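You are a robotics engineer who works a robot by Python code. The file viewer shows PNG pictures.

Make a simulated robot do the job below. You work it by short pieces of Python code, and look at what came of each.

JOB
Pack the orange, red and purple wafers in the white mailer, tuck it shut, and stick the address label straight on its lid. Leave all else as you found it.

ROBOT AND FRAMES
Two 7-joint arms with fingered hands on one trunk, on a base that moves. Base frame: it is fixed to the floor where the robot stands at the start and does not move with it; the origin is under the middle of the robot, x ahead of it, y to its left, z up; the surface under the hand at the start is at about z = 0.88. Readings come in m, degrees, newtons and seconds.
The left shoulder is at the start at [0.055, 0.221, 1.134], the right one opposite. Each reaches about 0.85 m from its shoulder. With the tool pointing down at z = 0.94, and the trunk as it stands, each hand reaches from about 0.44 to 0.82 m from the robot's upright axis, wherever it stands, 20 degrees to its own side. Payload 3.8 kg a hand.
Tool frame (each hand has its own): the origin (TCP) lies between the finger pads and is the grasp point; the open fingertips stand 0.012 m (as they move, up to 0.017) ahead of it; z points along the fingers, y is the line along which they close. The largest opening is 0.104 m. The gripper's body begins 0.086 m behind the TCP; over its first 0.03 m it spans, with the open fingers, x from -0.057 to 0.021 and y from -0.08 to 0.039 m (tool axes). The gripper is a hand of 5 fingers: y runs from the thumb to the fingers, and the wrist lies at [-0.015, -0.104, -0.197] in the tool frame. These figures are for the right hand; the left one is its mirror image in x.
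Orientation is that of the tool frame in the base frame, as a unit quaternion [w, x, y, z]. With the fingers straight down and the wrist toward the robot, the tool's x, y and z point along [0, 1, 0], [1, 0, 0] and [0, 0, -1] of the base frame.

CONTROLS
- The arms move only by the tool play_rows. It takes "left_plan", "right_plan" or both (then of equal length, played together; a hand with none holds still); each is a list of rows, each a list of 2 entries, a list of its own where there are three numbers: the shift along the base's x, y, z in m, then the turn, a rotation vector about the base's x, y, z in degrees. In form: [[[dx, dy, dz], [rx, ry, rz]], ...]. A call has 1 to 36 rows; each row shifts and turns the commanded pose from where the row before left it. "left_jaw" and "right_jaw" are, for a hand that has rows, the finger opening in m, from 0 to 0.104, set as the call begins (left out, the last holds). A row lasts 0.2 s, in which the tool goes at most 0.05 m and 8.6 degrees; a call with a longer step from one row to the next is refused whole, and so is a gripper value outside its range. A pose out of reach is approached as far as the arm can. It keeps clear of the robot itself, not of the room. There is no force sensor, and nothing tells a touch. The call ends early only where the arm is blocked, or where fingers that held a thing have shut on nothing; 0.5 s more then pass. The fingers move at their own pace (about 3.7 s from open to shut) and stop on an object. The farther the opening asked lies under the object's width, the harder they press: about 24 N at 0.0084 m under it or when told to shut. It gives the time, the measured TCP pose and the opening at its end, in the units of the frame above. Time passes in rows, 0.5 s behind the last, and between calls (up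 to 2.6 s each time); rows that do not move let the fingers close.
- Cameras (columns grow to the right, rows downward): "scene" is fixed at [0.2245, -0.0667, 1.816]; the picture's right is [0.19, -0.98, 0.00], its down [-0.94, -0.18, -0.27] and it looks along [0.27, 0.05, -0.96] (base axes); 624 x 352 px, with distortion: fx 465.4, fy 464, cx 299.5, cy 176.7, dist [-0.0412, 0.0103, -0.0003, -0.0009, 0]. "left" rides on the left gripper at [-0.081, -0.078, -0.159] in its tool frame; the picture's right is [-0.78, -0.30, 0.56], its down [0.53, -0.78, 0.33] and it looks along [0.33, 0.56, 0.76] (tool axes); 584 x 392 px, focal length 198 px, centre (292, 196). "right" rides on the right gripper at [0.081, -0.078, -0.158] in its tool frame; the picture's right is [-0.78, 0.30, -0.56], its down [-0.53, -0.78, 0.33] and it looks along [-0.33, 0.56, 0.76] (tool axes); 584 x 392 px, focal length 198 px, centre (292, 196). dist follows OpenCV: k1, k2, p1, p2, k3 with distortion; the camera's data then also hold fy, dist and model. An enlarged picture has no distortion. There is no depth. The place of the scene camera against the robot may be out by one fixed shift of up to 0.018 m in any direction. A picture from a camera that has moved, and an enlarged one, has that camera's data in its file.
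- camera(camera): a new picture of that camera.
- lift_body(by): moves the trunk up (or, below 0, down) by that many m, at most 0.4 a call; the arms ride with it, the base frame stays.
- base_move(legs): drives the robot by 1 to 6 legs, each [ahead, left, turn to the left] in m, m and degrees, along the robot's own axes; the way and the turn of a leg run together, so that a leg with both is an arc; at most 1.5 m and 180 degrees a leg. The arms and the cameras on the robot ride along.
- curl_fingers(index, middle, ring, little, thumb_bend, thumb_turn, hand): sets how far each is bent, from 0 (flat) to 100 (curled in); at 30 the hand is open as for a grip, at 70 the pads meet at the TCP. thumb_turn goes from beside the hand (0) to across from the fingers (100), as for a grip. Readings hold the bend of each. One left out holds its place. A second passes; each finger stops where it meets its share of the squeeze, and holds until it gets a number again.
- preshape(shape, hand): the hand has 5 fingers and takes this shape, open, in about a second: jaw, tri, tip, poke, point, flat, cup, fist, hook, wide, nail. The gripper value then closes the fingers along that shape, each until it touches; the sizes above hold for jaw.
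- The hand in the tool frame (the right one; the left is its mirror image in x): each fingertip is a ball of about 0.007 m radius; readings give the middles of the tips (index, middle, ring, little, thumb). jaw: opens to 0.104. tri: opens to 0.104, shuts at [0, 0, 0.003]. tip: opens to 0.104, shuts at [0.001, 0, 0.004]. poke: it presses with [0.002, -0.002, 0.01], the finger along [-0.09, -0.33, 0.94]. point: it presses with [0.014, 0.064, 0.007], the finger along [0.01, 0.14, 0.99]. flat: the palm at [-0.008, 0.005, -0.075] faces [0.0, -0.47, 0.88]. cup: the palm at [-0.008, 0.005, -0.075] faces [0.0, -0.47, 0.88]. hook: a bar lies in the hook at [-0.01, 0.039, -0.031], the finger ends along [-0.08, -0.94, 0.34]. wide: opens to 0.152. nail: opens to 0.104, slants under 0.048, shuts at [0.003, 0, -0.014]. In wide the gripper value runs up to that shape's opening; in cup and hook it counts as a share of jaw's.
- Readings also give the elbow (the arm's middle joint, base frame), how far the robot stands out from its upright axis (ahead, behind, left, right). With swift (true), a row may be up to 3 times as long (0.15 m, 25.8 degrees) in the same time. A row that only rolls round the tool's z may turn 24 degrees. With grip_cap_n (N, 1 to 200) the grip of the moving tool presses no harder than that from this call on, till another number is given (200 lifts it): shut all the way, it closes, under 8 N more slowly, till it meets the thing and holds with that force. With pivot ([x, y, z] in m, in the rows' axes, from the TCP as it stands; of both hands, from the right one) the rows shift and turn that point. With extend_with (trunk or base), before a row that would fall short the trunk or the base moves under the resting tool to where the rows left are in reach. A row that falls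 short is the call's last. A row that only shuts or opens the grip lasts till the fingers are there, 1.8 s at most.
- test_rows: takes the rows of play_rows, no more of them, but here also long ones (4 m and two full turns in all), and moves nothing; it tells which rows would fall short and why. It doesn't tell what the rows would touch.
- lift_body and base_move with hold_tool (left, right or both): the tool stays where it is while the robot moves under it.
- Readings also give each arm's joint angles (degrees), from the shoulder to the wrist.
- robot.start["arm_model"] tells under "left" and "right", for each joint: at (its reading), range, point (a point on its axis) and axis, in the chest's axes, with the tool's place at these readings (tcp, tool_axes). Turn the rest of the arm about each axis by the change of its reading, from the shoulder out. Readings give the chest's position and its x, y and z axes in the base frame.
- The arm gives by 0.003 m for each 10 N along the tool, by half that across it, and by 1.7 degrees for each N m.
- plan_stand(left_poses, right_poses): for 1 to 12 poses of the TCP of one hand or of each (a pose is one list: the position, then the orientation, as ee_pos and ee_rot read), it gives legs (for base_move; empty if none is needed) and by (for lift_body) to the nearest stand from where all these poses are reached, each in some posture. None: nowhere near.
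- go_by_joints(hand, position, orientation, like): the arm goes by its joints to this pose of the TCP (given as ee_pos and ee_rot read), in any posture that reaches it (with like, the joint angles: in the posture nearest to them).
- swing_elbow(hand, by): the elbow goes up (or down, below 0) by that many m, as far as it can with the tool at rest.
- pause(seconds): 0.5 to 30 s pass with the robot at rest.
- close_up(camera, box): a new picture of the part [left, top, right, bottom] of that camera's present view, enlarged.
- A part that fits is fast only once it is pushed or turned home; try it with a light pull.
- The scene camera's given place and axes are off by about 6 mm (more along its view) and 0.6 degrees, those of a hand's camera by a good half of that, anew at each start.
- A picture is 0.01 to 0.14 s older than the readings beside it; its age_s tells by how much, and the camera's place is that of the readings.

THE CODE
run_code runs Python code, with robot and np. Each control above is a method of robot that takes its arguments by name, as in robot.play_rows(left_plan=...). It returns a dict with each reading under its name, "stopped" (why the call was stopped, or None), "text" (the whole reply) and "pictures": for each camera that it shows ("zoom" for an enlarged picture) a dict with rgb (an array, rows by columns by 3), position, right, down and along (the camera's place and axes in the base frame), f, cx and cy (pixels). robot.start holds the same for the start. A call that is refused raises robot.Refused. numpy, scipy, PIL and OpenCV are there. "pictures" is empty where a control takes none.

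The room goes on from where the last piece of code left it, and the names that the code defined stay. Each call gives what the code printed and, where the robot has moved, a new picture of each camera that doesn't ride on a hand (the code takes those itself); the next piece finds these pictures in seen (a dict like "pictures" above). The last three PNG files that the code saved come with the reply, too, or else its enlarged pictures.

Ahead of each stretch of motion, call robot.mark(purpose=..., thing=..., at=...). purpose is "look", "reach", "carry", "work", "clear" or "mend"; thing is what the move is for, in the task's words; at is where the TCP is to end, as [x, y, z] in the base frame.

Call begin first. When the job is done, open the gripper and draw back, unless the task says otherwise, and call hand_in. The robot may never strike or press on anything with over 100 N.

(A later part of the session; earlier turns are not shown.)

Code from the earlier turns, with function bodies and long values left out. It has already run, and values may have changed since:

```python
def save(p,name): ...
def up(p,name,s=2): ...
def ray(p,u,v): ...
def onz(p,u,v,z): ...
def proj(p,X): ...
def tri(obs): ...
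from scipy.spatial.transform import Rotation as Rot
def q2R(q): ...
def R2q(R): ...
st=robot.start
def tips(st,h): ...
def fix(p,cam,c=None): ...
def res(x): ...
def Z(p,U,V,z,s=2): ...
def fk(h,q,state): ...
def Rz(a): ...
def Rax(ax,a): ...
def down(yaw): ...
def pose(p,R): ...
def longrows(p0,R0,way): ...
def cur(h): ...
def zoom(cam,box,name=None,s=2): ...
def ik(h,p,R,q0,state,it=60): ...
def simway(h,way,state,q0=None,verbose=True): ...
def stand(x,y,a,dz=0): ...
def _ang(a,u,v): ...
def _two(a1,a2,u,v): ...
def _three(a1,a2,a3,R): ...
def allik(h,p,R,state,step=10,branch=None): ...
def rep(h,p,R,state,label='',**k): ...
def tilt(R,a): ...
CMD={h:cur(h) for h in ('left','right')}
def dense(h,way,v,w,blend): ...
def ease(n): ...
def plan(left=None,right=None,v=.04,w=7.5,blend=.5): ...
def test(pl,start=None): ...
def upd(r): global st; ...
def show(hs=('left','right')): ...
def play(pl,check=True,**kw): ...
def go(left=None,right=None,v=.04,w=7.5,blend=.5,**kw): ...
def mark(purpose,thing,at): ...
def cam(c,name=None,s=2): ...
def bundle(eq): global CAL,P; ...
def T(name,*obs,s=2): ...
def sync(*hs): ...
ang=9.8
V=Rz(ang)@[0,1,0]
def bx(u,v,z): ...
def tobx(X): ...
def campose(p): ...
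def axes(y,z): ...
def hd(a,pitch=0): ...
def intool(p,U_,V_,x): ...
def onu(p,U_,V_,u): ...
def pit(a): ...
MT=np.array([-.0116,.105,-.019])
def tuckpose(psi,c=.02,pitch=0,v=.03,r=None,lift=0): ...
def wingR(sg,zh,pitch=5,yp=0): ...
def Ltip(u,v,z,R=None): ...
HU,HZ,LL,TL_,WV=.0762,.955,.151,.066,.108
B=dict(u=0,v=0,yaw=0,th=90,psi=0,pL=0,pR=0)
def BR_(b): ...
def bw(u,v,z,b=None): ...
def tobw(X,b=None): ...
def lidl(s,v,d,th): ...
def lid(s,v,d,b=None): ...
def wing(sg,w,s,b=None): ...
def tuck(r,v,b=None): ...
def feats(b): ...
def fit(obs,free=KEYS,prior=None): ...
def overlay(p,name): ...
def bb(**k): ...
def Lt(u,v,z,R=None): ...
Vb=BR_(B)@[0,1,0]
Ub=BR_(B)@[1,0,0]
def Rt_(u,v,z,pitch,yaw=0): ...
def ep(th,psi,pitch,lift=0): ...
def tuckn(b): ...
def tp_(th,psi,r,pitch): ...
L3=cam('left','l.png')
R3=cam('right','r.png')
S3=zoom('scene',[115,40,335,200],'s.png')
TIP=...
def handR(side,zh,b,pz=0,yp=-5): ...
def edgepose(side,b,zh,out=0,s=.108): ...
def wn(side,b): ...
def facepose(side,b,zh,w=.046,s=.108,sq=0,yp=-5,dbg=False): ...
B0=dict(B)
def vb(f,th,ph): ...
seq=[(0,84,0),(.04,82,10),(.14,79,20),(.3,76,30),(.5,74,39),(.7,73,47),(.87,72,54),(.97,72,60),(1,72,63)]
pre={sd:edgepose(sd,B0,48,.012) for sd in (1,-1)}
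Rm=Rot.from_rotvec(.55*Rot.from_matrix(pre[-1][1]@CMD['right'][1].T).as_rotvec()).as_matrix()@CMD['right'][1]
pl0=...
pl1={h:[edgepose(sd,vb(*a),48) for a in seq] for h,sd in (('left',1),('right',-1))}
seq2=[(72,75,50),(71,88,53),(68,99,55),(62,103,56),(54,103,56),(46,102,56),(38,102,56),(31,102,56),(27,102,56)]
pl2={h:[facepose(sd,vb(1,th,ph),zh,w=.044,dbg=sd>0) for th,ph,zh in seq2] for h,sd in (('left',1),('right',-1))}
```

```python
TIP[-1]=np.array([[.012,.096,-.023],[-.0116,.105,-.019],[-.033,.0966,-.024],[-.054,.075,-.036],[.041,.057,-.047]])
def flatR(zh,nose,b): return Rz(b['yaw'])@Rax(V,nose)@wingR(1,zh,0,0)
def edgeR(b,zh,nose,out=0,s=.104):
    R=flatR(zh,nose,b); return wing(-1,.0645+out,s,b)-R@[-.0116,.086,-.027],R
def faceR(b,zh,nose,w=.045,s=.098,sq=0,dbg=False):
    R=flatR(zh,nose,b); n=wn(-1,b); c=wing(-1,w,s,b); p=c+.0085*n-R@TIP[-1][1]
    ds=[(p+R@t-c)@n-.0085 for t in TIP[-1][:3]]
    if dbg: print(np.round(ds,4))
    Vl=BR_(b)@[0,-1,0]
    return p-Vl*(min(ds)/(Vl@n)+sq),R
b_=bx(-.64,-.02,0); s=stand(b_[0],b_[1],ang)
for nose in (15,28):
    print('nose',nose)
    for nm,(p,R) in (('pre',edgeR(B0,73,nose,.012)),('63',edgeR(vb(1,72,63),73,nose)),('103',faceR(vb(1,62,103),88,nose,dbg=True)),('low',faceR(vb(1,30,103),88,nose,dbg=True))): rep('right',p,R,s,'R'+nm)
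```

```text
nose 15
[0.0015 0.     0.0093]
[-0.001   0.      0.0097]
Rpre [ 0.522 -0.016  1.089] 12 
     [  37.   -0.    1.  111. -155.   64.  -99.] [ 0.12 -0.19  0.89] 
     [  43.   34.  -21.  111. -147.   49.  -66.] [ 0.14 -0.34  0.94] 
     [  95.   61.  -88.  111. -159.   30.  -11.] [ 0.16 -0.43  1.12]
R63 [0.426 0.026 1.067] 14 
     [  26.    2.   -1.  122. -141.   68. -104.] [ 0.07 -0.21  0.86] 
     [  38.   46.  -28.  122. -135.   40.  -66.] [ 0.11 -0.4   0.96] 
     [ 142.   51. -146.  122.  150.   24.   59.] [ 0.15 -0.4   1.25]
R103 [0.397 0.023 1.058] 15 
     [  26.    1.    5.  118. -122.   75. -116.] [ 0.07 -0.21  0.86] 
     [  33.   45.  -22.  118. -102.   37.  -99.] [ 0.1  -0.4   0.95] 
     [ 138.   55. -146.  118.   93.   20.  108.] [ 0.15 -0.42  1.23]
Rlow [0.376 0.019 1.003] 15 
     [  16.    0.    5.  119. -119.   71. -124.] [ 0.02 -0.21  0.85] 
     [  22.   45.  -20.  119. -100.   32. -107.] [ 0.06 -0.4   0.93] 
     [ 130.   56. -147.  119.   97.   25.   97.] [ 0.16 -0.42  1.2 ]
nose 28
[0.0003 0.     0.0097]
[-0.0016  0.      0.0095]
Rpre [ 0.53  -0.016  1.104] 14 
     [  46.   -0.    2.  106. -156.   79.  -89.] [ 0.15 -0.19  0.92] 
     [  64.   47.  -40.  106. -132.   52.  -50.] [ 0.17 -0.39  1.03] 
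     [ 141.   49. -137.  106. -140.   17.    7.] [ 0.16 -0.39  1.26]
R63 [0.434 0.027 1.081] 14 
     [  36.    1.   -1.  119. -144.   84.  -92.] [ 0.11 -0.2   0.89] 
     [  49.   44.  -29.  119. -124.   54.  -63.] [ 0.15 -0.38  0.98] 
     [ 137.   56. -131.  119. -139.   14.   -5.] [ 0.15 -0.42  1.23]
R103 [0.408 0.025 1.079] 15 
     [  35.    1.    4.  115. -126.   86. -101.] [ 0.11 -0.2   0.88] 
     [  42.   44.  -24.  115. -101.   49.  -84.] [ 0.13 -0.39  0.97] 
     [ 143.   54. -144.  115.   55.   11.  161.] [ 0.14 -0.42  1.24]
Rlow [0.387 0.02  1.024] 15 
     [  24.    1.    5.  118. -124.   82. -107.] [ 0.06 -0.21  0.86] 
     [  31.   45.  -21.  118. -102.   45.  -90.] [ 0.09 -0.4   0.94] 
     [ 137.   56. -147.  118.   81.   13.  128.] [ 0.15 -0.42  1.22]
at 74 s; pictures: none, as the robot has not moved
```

```python
mark('reach','side flaps of the mailer',edgeR(B0,73,28,.012)[0])
r=robot.base_move(legs=[[-.11,0,0]]); upd(r); print(r['stopped'],r['robot x, y, heading'],r['time'])
L3=cam('left','l.png'); R3=cam('right','r.png')
for h,p in (('left',L3),('right',R3)):
    print(cur(h)[0],campose(p)[0]); CMD[h]=cur(h)
pre={1:edgepose(1,B0,48,.012),-1:edgeR(B0,73,28,.012)}
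def mid(Ra,Rb,f): return Rot.from_rotvec(f*Rot.from_matrix(Rb@Ra.T).as_rotvec()).as_matrix()@Ra
Rm=mid(CMD['right'][1],pre[-1][1],.7)
pl0=plan(left=[(pre[1][0]-.03*Ub+.012*Vb,pre[1][1]),pre[1]],right=[(bw(.0,-.17,1.05)-Rm@MT,Rm),(pre[-1][0]-.02*Ub-.014*Vb,pre[-1][1]),pre[-1]],w=8.2,blend=.4)
pl1={'left':[edgepose(1,vb(*a),48) for a in seq],'right':[edgeR(vb(*a),73,28) for a in seq]}
seq2=[(72,75,51),(71,88,56),(68,99,60),(62,103,62),(54,103,62),(46,102,62),(38,102,62),(32,102,62),(29,102,62)]
pl2={'left':[facepose(1,vb(1,th,ph),zh,w=.046) for th,ph,zh in seq2],'right':[faceR(vb(1,th,ph),zh+25,28) for th,ph,zh in seq2]}
print(len(pl0['left']),test({h:pl0[h]+pl1[h]+pl2[h] for h in pl0}))
for (p,R),(p2,R2_) in zip(pl0['right'],pl0['left']): print(np.round([tobw(p+R@t) for t in TIP[-1][[0,1,4]]]+[tobw(p2+R2_@TIP[1][0])],3).tolist())
for p,R in pl1['right'][-2:]+pl2['right']: print(np.round([tobw(p+R@t,vb(1,0,0)) for t in TIP[-1]],3).tolist())
```

```text
None [-0.1423, -0.0152, 10.5] 76.1
[0.4214 0.2808 1.0518] [0.4223 0.2808 1.0529]
[0.3414 0.1213 1.0112] [0.3416 0.1201 1.0131]
14 every row is in reach
[[-0.102, -0.005, 1.054], [-0.091, -0.028, 1.051], [-0.145, 0.023, 1.072], [-0.085, 0.191, 1.064]]
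[[-0.091, -0.02, 1.059], [-0.082, -0.043, 1.053], [-0.133, 0.007, 1.08], [-0.075, 0.191, 1.066]]
[[-0.077, -0.042, 1.064], [-0.069, -0.065, 1.055], [-0.117, -0.016, 1.09], [-0.06, 0.191, 1.069]]
[[-0.063, -0.064, 1.068], [-0.056, -0.085, 1.056], [-0.101, -0.04, 1.098], [-0.046, 0.191, 1.073]]
[[-0.049, -0.085, 1.071], [-0.044, -0.105, 1.056], [-0.086, -0.064, 1.105], [-0.032, 0.191, 1.076]]
[[-0.036, -0.105, 1.073], [-0.032, -0.123, 1.055], [-0.071, -0.087, 1.11], [-0.017, 0.191, 1.079]]
[[-0.024, -0.124, 1.074], [-0.021, -0.14, 1.054], [-0.057, -0.11, 1.114], [-0.003, 0.191, 1.082]]
[[-0.012, -0.143, 1.074], [-0.01, -0.156, 1.052], [-0.043, -0.133, 1.117], [0.012, 0.191, 1.085]]
[[0.001, -0.16, 1.074], [0.002, -0.17, 1.05], [-0.028, -0.154, 1.119], [0.026, 0.191, 1.089]]
[[0.02, -0.173, 1.074], [0.019, -0.18, 1.049], [-0.008, -0.172, 1.12], [0.04, 0.19, 1.091]]
[[0.039, -0.184, 1.074], [0.038, -0.188, 1.049], [0.012, -0.189, 1.121], [0.054, 0.188, 1.093]]
[[0.059, -0.193, 1.074], [0.057, -0.193, 1.049], [0.033, -0.202, 1.121], [0.068, 0.184, 1.094]]
[[0.077, -0.189, 1.074], [0.074, -0.188, 1.049], [0.051, -0.2, 1.121], [0.078, 0.18, 1.094]]
[[0.086, -0.184, 1.074], [0.083, -0.182, 1.049], [0.06, -0.195, 1.121], [0.082, 0.179, 1.094]]
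[[0.012, -0.14, 1.052], [0.009, -0.139, 1.027], [-0.009, -0.141, 1.013], [-0.04, -0.146, 1.005], [-0.014, -0.151, 1.099]]
[[0.01, -0.136, 1.052], [0.008, -0.135, 1.027], [-0.011, -0.138, 1.012], [-0.042, -0.143, 1.005], [-0.016, -0.148, 1.098]]
[[0.009, -0.133, 1.061], [0.007, -0.131, 1.035], [-0.012, -0.134, 1.021], [-0.043, -0.14, 1.014], [-0.016, -0.146, 1.107]]
[[0.005, -0.121, 1.058], [0.002, -0.118, 1.033], [-0.016, -0.122, 1.018], [-0.046, -0.13, 1.011], [-0.019, -0.138, 1.104]]
[[-0.0, -0.113, 1.054], [-0.003, -0.109, 1.029], [-0.021, -0.114, 1.014], [-0.051, -0.124, 1.006], [-0.023, -0.133, 1.099]]
[[-0.007, -0.11, 1.045], [-0.01, -0.106, 1.02], [-0.028, -0.111, 1.005], [-0.057, -0.122, 0.997], [-0.029, -0.132, 1.09]]
[[-0.015, -0.11, 1.033], [-0.018, -0.107, 1.007], [-0.036, -0.111, 0.993], [-0.066, -0.122, 0.984], [-0.037, -0.132, 1.077]]
[[-0.022, -0.111, 1.019], [-0.025, -0.108, 0.994], [-0.042, -0.112, 0.979], [-0.072, -0.123, 0.971], [-0.044, -0.133, 1.063]]
[[-0.026, -0.112, 1.004], [-0.029, -0.108, 0.979], [-0.047, -0.113, 0.964], [-0.076, -0.123, 0.956], [-0.048, -0.133, 1.049]]
[[-0.028, -0.112, 0.993], [-0.031, -0.108, 0.968], [-0.049, -0.113, 0.953], [-0.078, -0.124, 0.945], [-0.05, -0.134, 1.038]]
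[[-0.029, -0.112, 0.988], [-0.032, -0.108, 0.962], [-0.049, -0.113, 0.948], [-0.079, -0.124, 0.94], [-0.051, -0.134, 1.032]]
at 76 s; pictures: scene, l.png, r.png
```

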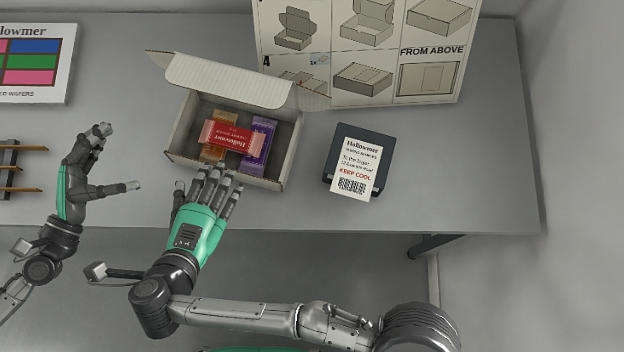

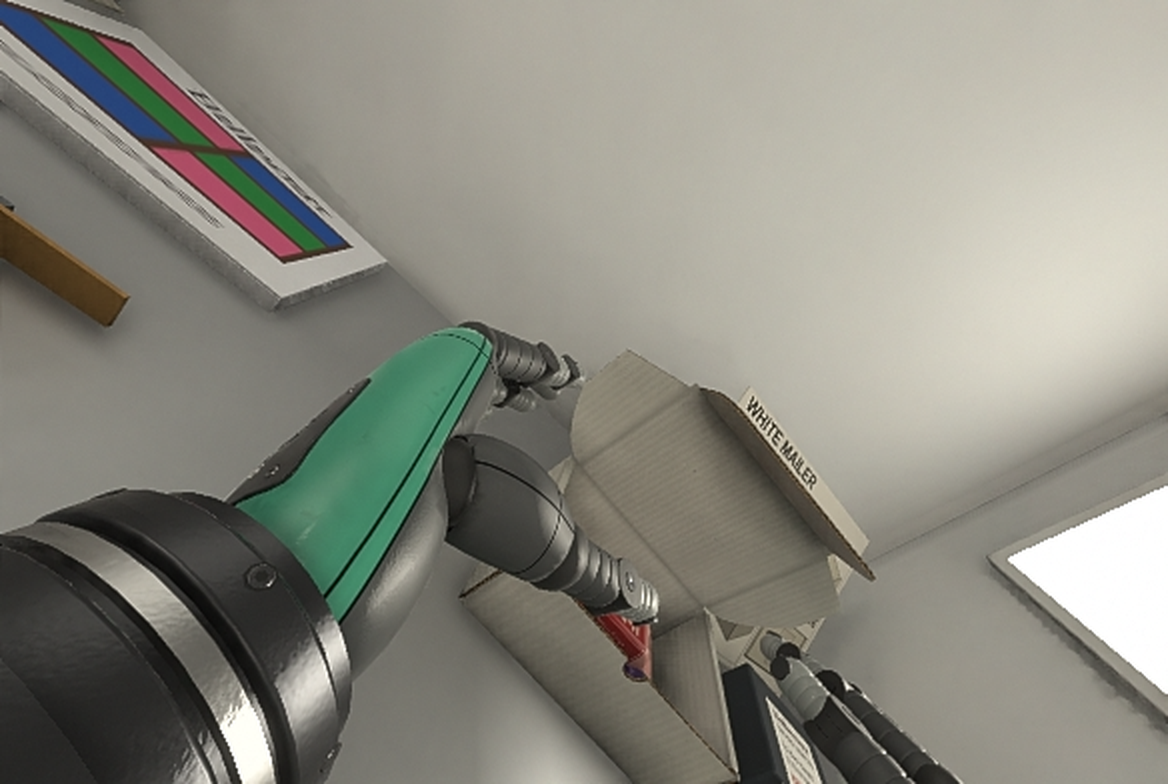

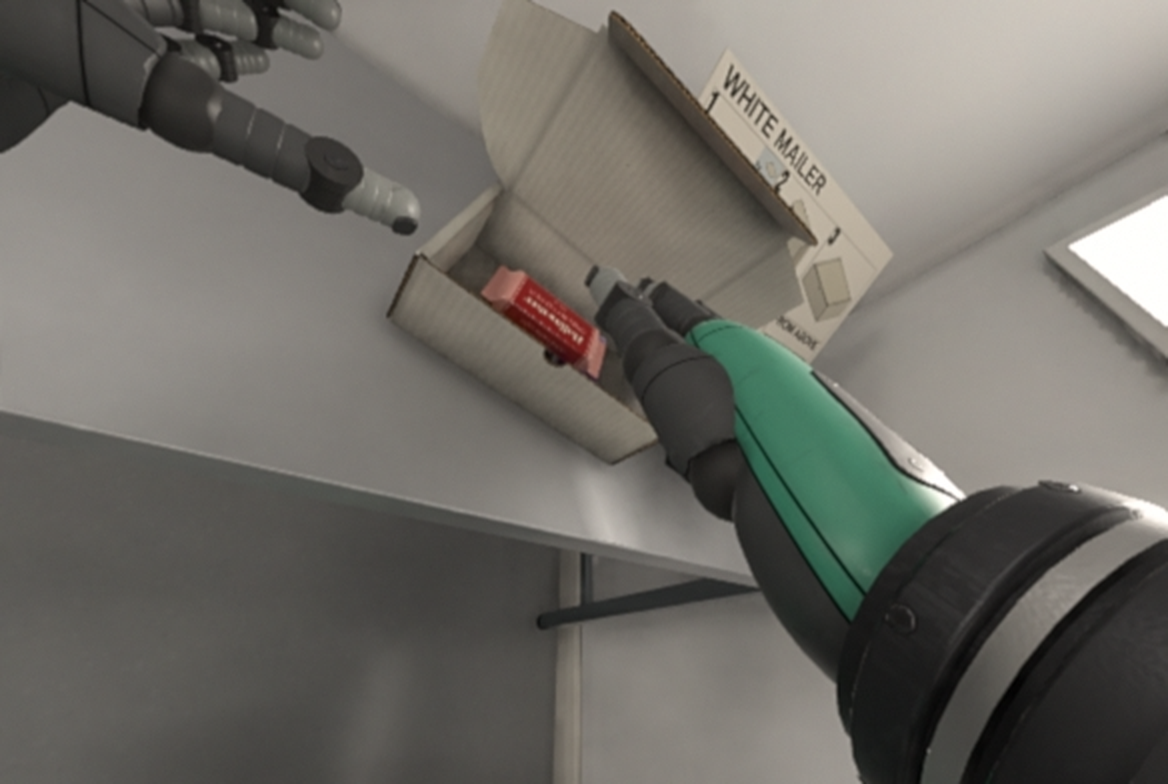

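```python
pre={1:edgepose(1,B0,48,.012,s=.1),-1:edgeR(B0,73,28,.012,s=.11)}
pl0=plan(left=[(pre[1][0]-.025*Ub+.016*Vb,pre[1][1]),pre[1]],right=[(bw(.0,-.175,1.05)-Rm@MT,Rm),(pre[-1][0]-.02*Ub-.014*Vb,pre[-1][1]),pre[-1]],w=8.2,blend=.4)
play(pl0)
L3=cam('left','l.png'); R3=cam('right','r.png'); S3=zoom('scene',[115,30,355,210],'s.png')
for h,p in (('left',L3),('right',R3)): print(campose(p)[0]-CMD[h][0],[tobw(t) for t in tips(st,h)])
```

```text
t 79.7 stopped None
left [0.589  0.2575 1.0759] err [ 0.0003 -0.      0.0004] 0.3 deg w 0.0982 q [73.2, 39.0, -62.1, 70.3, 138.3, -0.4, 15.7] elb [0.0681, 0.417, 1.0427]
right [ 0.5326 -0.0161  1.11  ] err [0.0028 0.0003 0.0005] 0.4 deg w 0.0 q [108.8, 57.9, -96.3, 104.4, -125.9, 31.3, -27.2] elb [0.1649, -0.4205, 1.1625]
[0.0025 0.0004 0.0008] [array([0.0835, 0.1796, 1.088 ]), array([0.0865, 0.1826, 1.0699]), array([0.0858, 0.1858, 1.0531]), array([0.0716, 0.1986, 1.0383]), array([-0.0024,  0.1032,  1.0712])]
[ 0.0028 -0.0016  0.0002] [array([ 0.0877, -0.1852,  1.0803]), array([ 0.0867, -0.1816,  1.0568]), array([ 0.0685, -0.184 ,  1.04  ]), array([ 0.0366, -0.1898,  1.0338]), array([ 0.0619, -0.194 ,  1.1267])]
at 80 s; pictures: scene, l.png, r.png, s.png
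```

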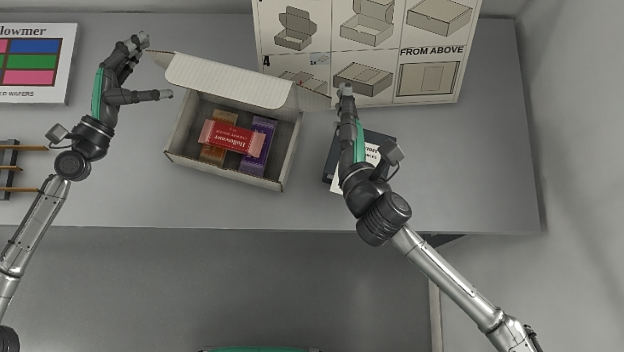

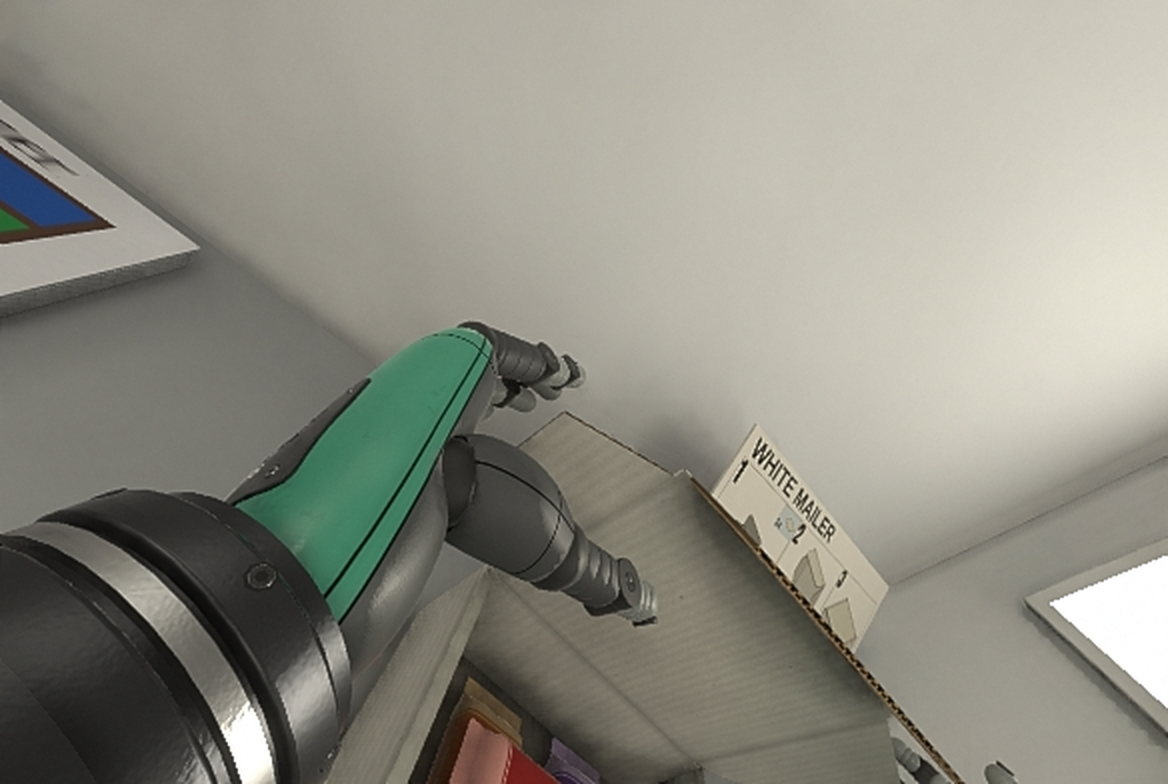

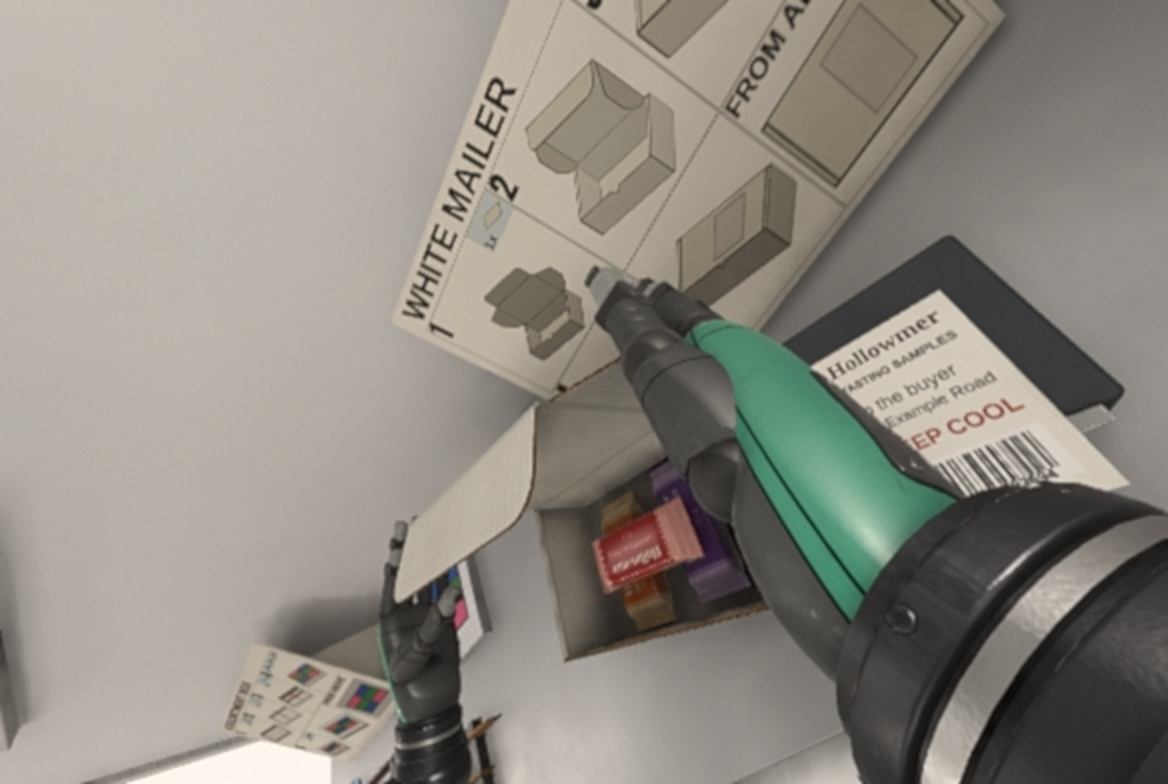

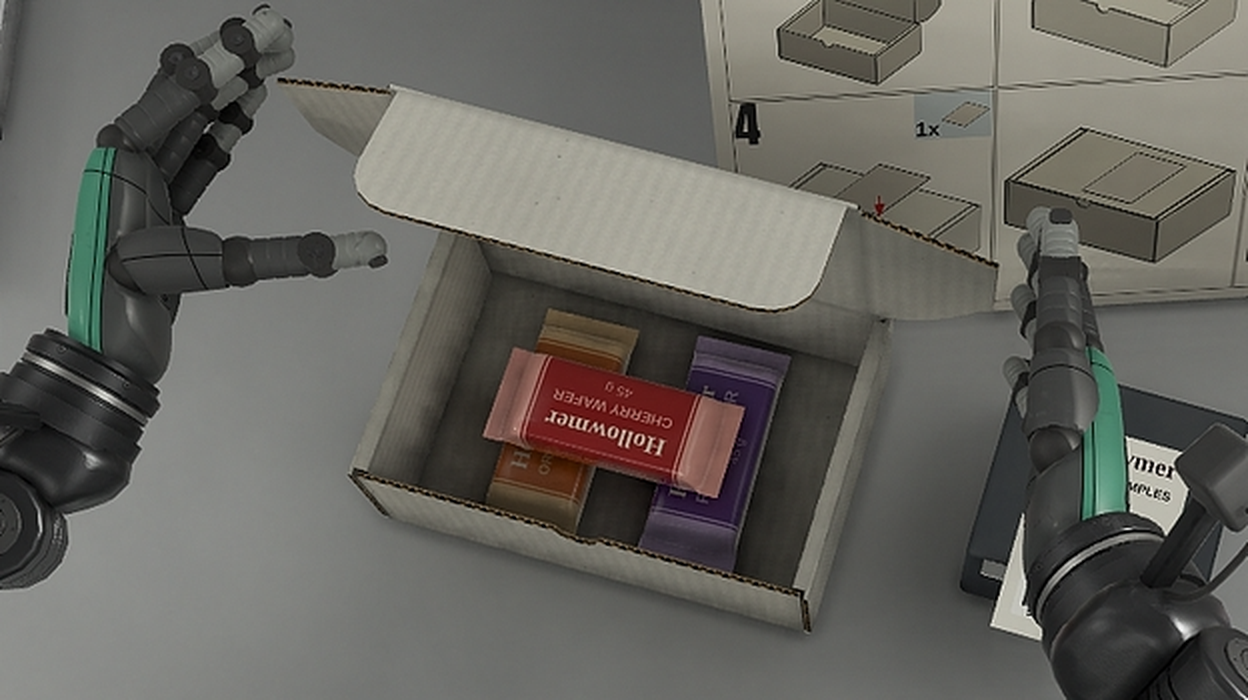

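```python
CMD['right']=(CMD['right'][0]+[.0025,0,0],CMD['right'][1]); CMD['left']=(CMD['left'][0]+[.001,0,0],CMD['left'][1])
seq=[(0,84,0),(.06,80,8),(.17,77,18),(.32,75,29),(.5,74,39),(.7,73,47),(.87,72,54),(.97,72,60),(1,72,63)]
pl1={'left':[edgepose(1,vb(*a),48,s=.1) for a in seq],'right':[edgeR(vb(*a),73,28,s=.11) for a in seq]}
mark('work','side flaps of the mailer',pl1['right'][-1][0])
play(pl1)
L3=cam('left','l.png'); R3=cam('right','r.png'); S3=zoom('scene',[115,50,355,230],'s.png')
```

```text
t 82.0 stopped None
left [0.4383 0.2168 1.052 ] err [ 0.0011  0.003  -0.0014] 0.4 deg w 0.0982 q [73.0, 61.5, -80.2, 119.7, 153.8, 47.5, 6.0] elb [-0.0227, 0.4778, 1.0679]
right [0.4312 0.024  1.0842] err [-0.001  -0.0027 -0.0028] 0.7 deg w 0.0 q [109.0, 63.7, -99.2, 119.0, -123.2, 25.8, -32.3] elb [0.1474, -0.4392, 1.1581]
at 82 s; pictures: scene, l.png, r.png, s.png
```

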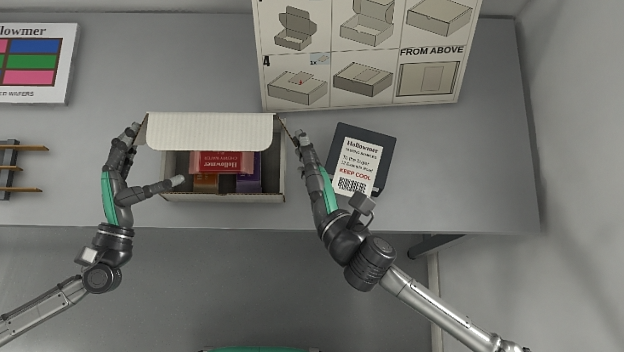

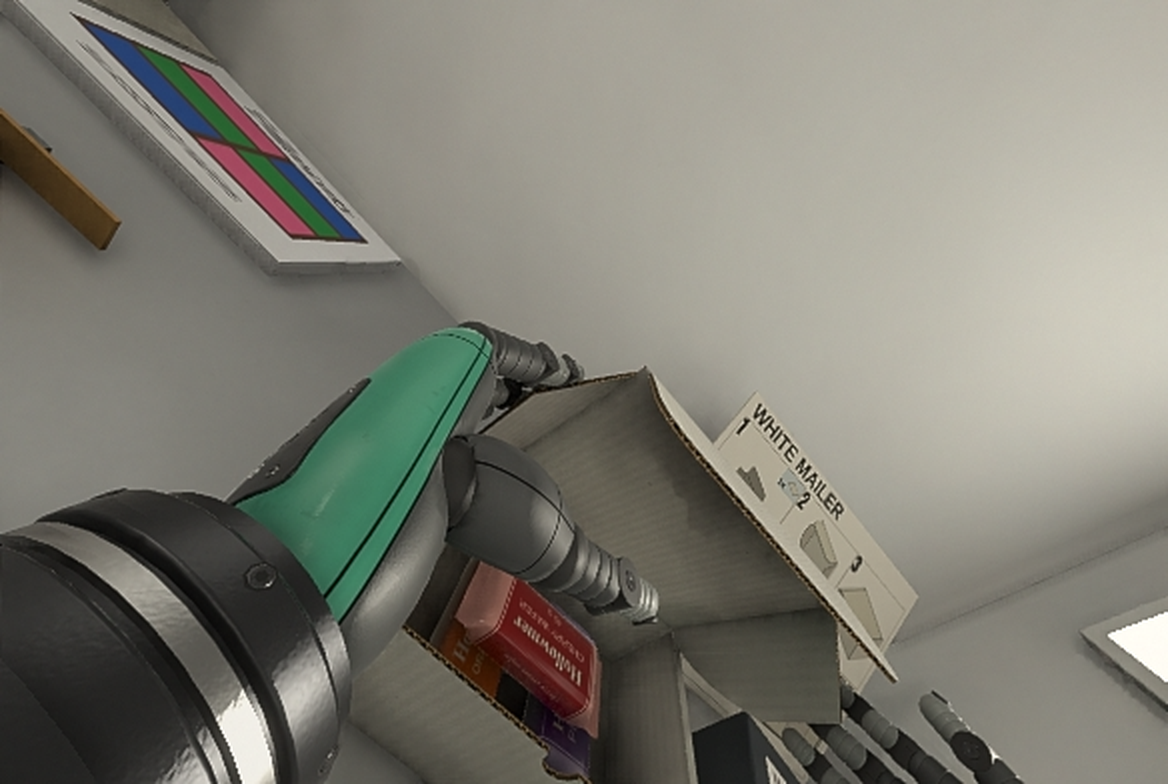

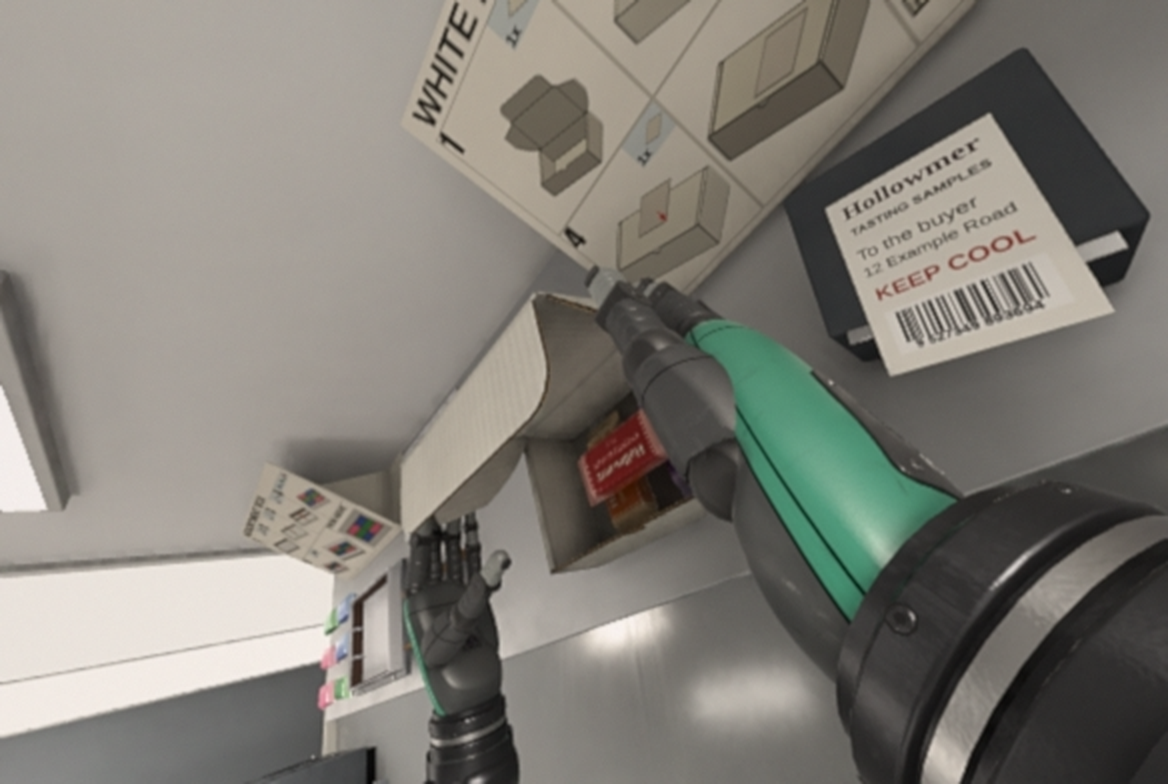

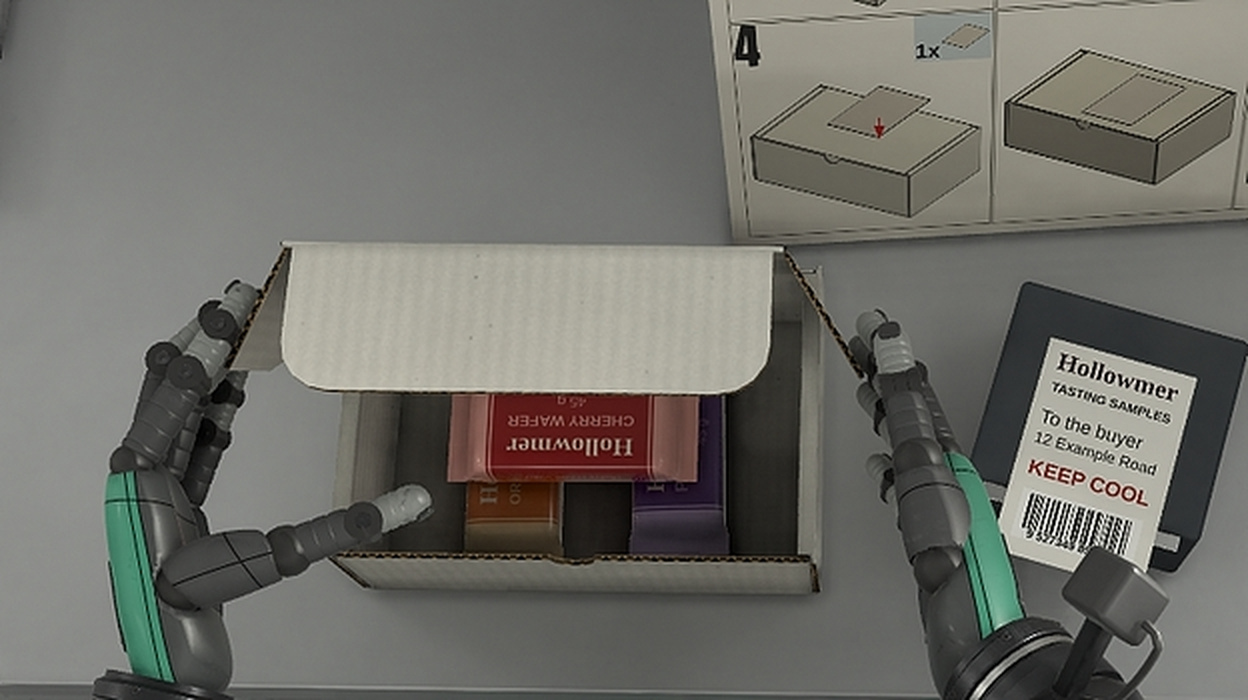

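```python
B.update(vb(1,72,60))
fit([(S3,'FR',818,558),(S3,'FRb',820,592),(S3,'FL',331,556),(S3,'wL',226,369),(S3,'wR',864,377),(S3,'lidR',785,247),(S3,'lidL',281,242),(S3,'tL-tR',550,392),(S3,'BR',823,267),
     (L3,'lidL',645,367),(L3,'wR',840,723),(L3,'tL-tR',780,557),(R3,'FL',552,573),(R3,'lidR',533,295)])
for h in ('left','right'):
    sd=1 if h=='left' else -1
    o=wing(sd,0,0); e=wing(sd,1,0)-o; es=wing(sd,0,1)-o
    print(h,[np.round([(t-o)@e,(t-o)@es,(t-o)@wn(sd,B)],4) for t in tips(st,h)[:3]])
for h,p in (('left',L3),('right',R3)): print(Rz(-ang)@(campose(p)[0]-CMD[h][0]))
overlay(L3,'l.png')
print([tobw(Z(S3,*a,.92)) for a in [(447,480),(698,481)]])
```

```text
{'u': -0.003, 'v': 0.0112, 'yaw': 0.6, 'th': 70.6, 'psi': 71.3, 'pL': 57.0, 'pR': 58.3} res mm [0.8 1.  1.1 0.9 1.3 0.5 1.1 0.1 0.2 0.8 0.2 0.  3.7 2.8]
left [array([0.033 , 0.1232, 0.0084]), array([0.0361, 0.1057, 0.0087]), array([0.0431, 0.0913, 0.0063])]
right [array([0.0473, 0.1167, 0.015 ]), array([0.0528, 0.0939, 0.0073]), array([ 0.0735,  0.0852, -0.003 ])]
[0.001  0.0033 0.0007]
[-0.0006 -0.0045 -0.0023]
[array([-0.028 ,  0.0733,  0.92  ]), array([-0.0274, -0.056 ,  0.92  ])]
at 82 s; pictures: l.png
```

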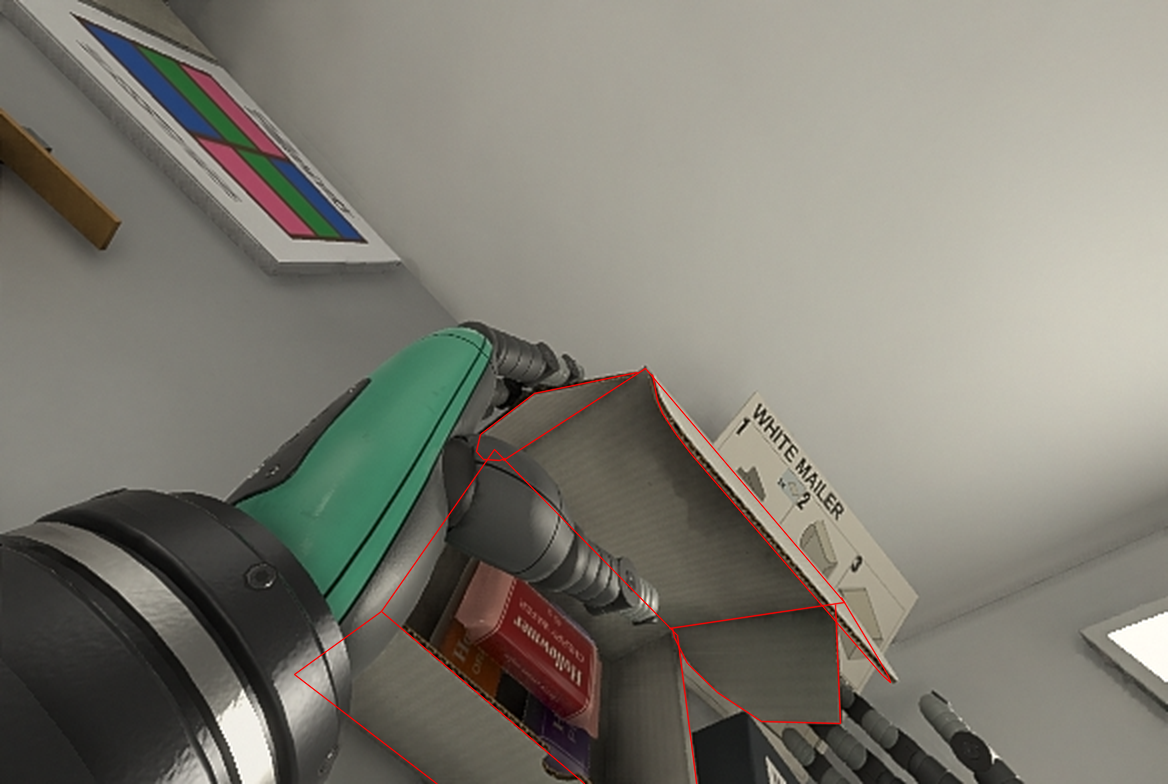

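```python
def facegen(side,b,R,w,s,sq,k=1):
    n=wn(side,b); c=wing(side,w,s,b); p=c+.008*n-R@TIP[side][k]
    ds=[(p+R@t-c)@n-.008 for t in TIP[side][:(3 if side>0 else 2)]]; Vl=BR_(b)@[0,side,0]
    return p-Vl*(min(ds)/(Vl@n)+sq),R
sq2=[(70.5,66,50,0),(70.5,78,54,-1.5),(70.5,90,58,-3),(70,99,61,-4.5),(69.5,103,62,-5)]
pl={'left':[facegen(1,bb(th=th,pL=ph),handR(1,zh,B,pz,-5),.036-.006*(ph-57)/46,.1057,.003) for th,ph,zh,pz in sq2],
    'right':[facegen(-1,bb(th=th,pR=ph),flatR(zh+25,28,B),.053-.006*(ph-58)/45,.096,.004) for th,ph,zh,pz in sq2]}
print([np.round(pl[h][0][0]-CMD[h][0],4) for h in pl])
mark('work','side flaps of the mailer',pl['right'][-1][0])
play(pl)
L3=cam('left','l.png'); R3=cam('right','r.png'); S3=zoom('scene',[115,70,335,220],'s.png')
```

```text
[array([-0.0022, -0.002 , -0.0025]), array([-0.0069,  0.0006, -0.0007])]
t 83.9 stopped None
left [0.4276 0.2026 1.0476] err [ 0.0011  0.0027 -0.001 ] 0.3 deg w 0.0973 q [66.5, 63.4, -75.6, 115.3, 134.0, 30.3, 26.2] elb [-0.0362, 0.4844, 1.0576]
right [0.4121 0.0338 1.0857] err [-0.0006 -0.0015 -0.0016] 0.5 deg w 0.0 q [107.5, 63.9, -101.5, 113.6, -70.5, 13.4, -86.4] elb [0.1451, -0.4403, 1.1531]
at 85 s; pictures: scene, l.png, r.png, s.png
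```

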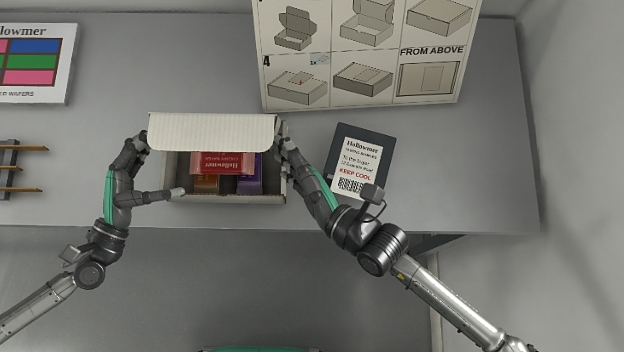

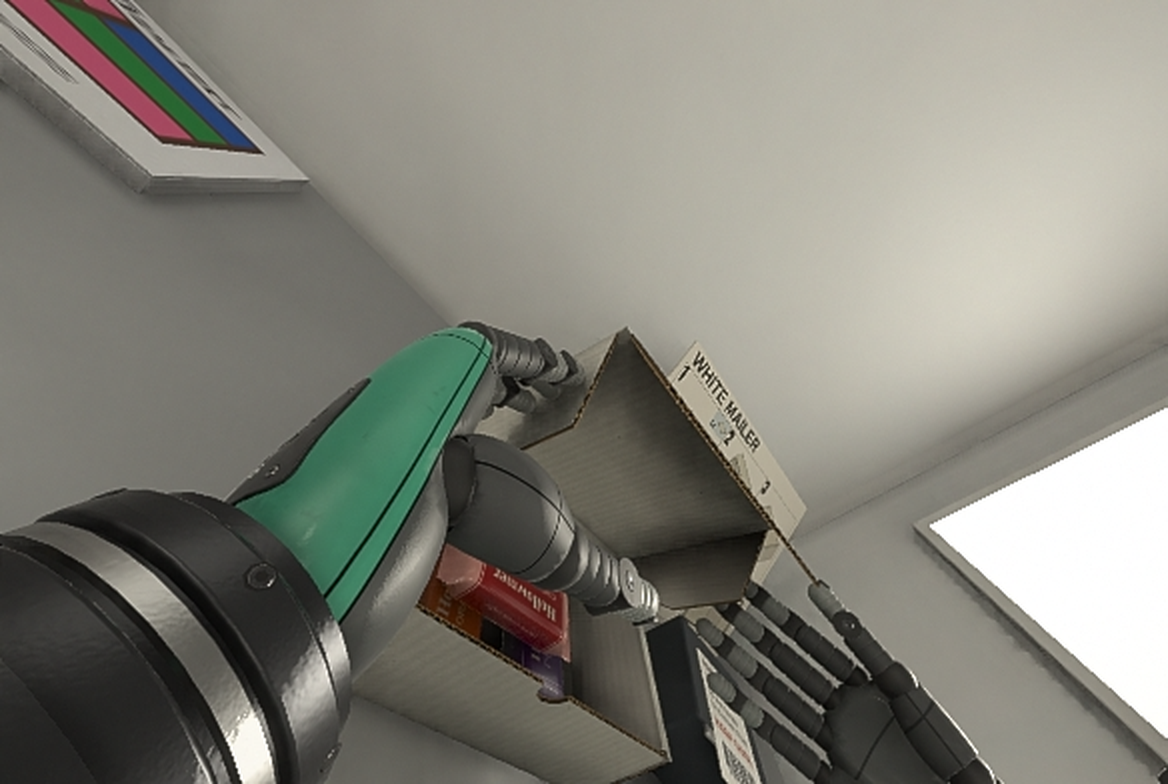

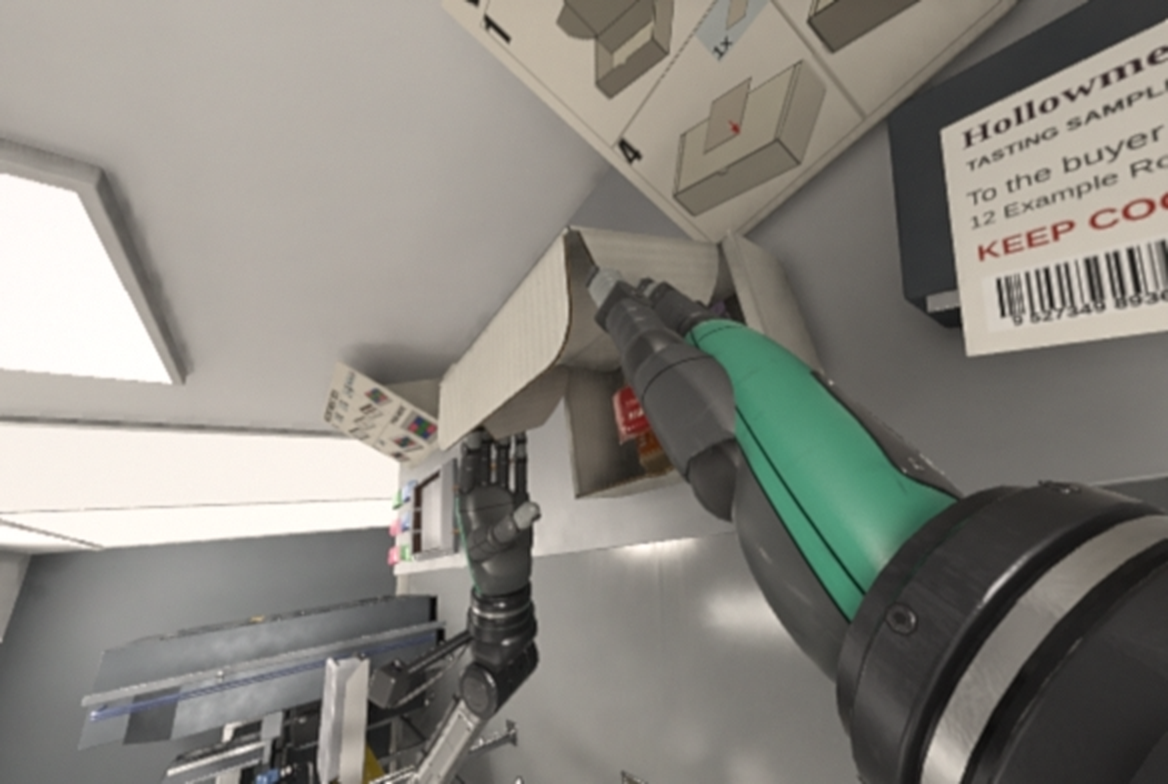

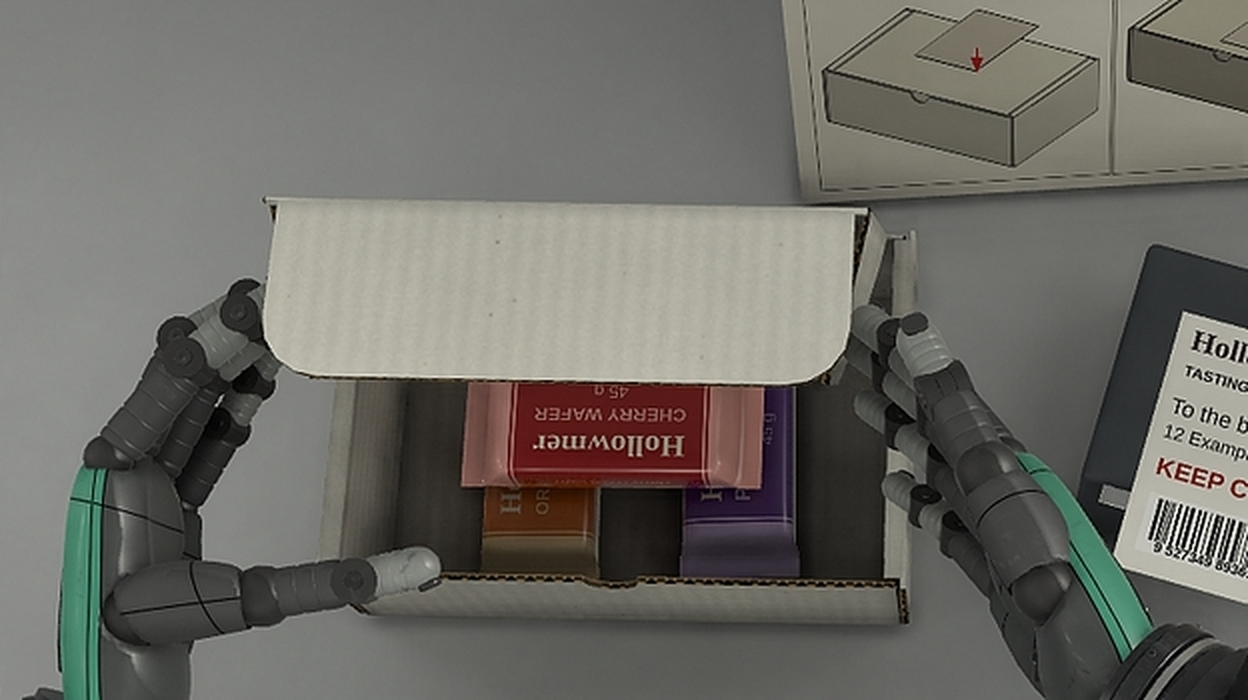

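```python
B.update(pL=100,pR=105)
fit([(S3,'FR',907,584),(S3,'FRb',908,623),(S3,'wR',828,381),(S3,'lidR',870,209),(S3,'lidL',263,198),(S3,'tL-tR',550,381),(S3,'BR',916,232),(S3,'FL-FR',480,577),
     (L3,'lidL',625,328),(L3,'wL',574,427),(L3,'wR',743,598),(L3,'tL-tR',720,459),(L3,'FR',671,760),(R3,'FL',575,499),(R3,'lidR',568,227),(R3,'BR',731,232)])
def contacts():
    for h in ('left','right'):
        sd=1 if h=='left' else -1
        o=wing(sd,0,0); e=wing(sd,1,0)-o; es=wing(sd,0,1)-o
        print(h,[np.round([(t-o)@e,(t-o)@es,(t-o)@wn(sd,B)],4) for t in tips(st,h)[:3]],np.round([tobw(t) for t in tips(st,h)],3).tolist())
contacts()
```

```text
{'u': -0.0039, 'v': 0.0094, 'yaw': -0.0, 'th': 70.9, 'psi': 69.5, 'pL': 96.9, 'pR': 104.7} res mm [0.9 1.1 1.4 1.5 1.8 2.5 0.5 0.6 1.8 0.7 4.2 0.3 2.4 2.2 2.2 2.1]
left [array([0.0303, 0.1211, 0.008 ]), array([0.032 , 0.1044, 0.0072]), array([0.0378, 0.087 , 0.011 ])] [[0.007, 0.112, 1.059], [0.011, 0.111, 1.043], [0.011, 0.114, 1.025], [0.002, 0.129, 1.008], [-0.093, 0.056, 1.043]]
right [array([0.0376, 0.1149, 0.0093]), array([0.0473, 0.0934, 0.0051]), array([0.0686, 0.0835, 0.0159])] [[0.002, -0.107, 1.051], [0.001, -0.101, 1.028], [-0.018, -0.106, 1.011], [-0.048, -0.118, 1.004], [-0.021, -0.127, 1.096]]
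at 85 s; pictures: none, as the robot has not moved
```

```python
sq3=[(68,29),(63,31),(57,34),(51,37),(46,40),(42,42),(40,43)]
pl={'left':[facegen(1,bb(th=th,pL=101),handR(1,62,B,-5,-5),.032,.105,.003) for th,n in sq3],
    'right':[facegen(-1,bb(th=th,pR=106),flatR(87,n,B),.047,.095,.004) for th,n in sq3]}
print([np.round(pl[h][0][0]-CMD[h][0],4) for h in pl])
for h,sd in (('left',1),('right',-1)):
    p,R=pl[h][-1]; print(np.round([tobw(p+R@t) for t in TIP[sd]],3).tolist())
    assert min((p+R@t)[2] for t in TIP[sd][:3])>.964
mark('work','lid of the mailer',pl['right'][-1][0])
play(pl)
L3=cam('left','l.png'); R3=cam('right','r.png'); S3=zoom('scene',[115,70,335,220],'s.png')
```

```text
[array([-0.0037, -0.0012, -0.0031]), array([-0.0023,  0.0013, -0.0014])]
[[-0.03, 0.109, 1.014], [-0.025, 0.11, 0.997], [-0.025, 0.112, 0.98], [-0.034, 0.127, 0.964], [-0.131, 0.055, 0.998]]
[[-0.018, -0.106, 1.003], [-0.027, -0.102, 0.98], [-0.048, -0.107, 0.97], [-0.079, -0.118, 0.97], [-0.027, -0.128, 1.052]]
t 87.0 stopped None
left [0.3947 0.1945 1.0008] err [ 0.0033 -0.0004 -0.0019] 0.2 deg w 0.0974 q [58.1, 65.2, -76.0, 117.8, 121.1, 34.2, 33.8] elb [-0.0556, 0.4828, 1.0467]
right [0.403  0.0326 1.0576] err [-0.0015  0.0004 -0.0015] 0.1 deg w 0.0 q [108.0, 63.2, -102.4, 112.6, -65.6, 22.2, -79.2] elb [0.1478, -0.4412, 1.1556]
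at 88 s; pictures: scene, l.png, r.png, s.png
```

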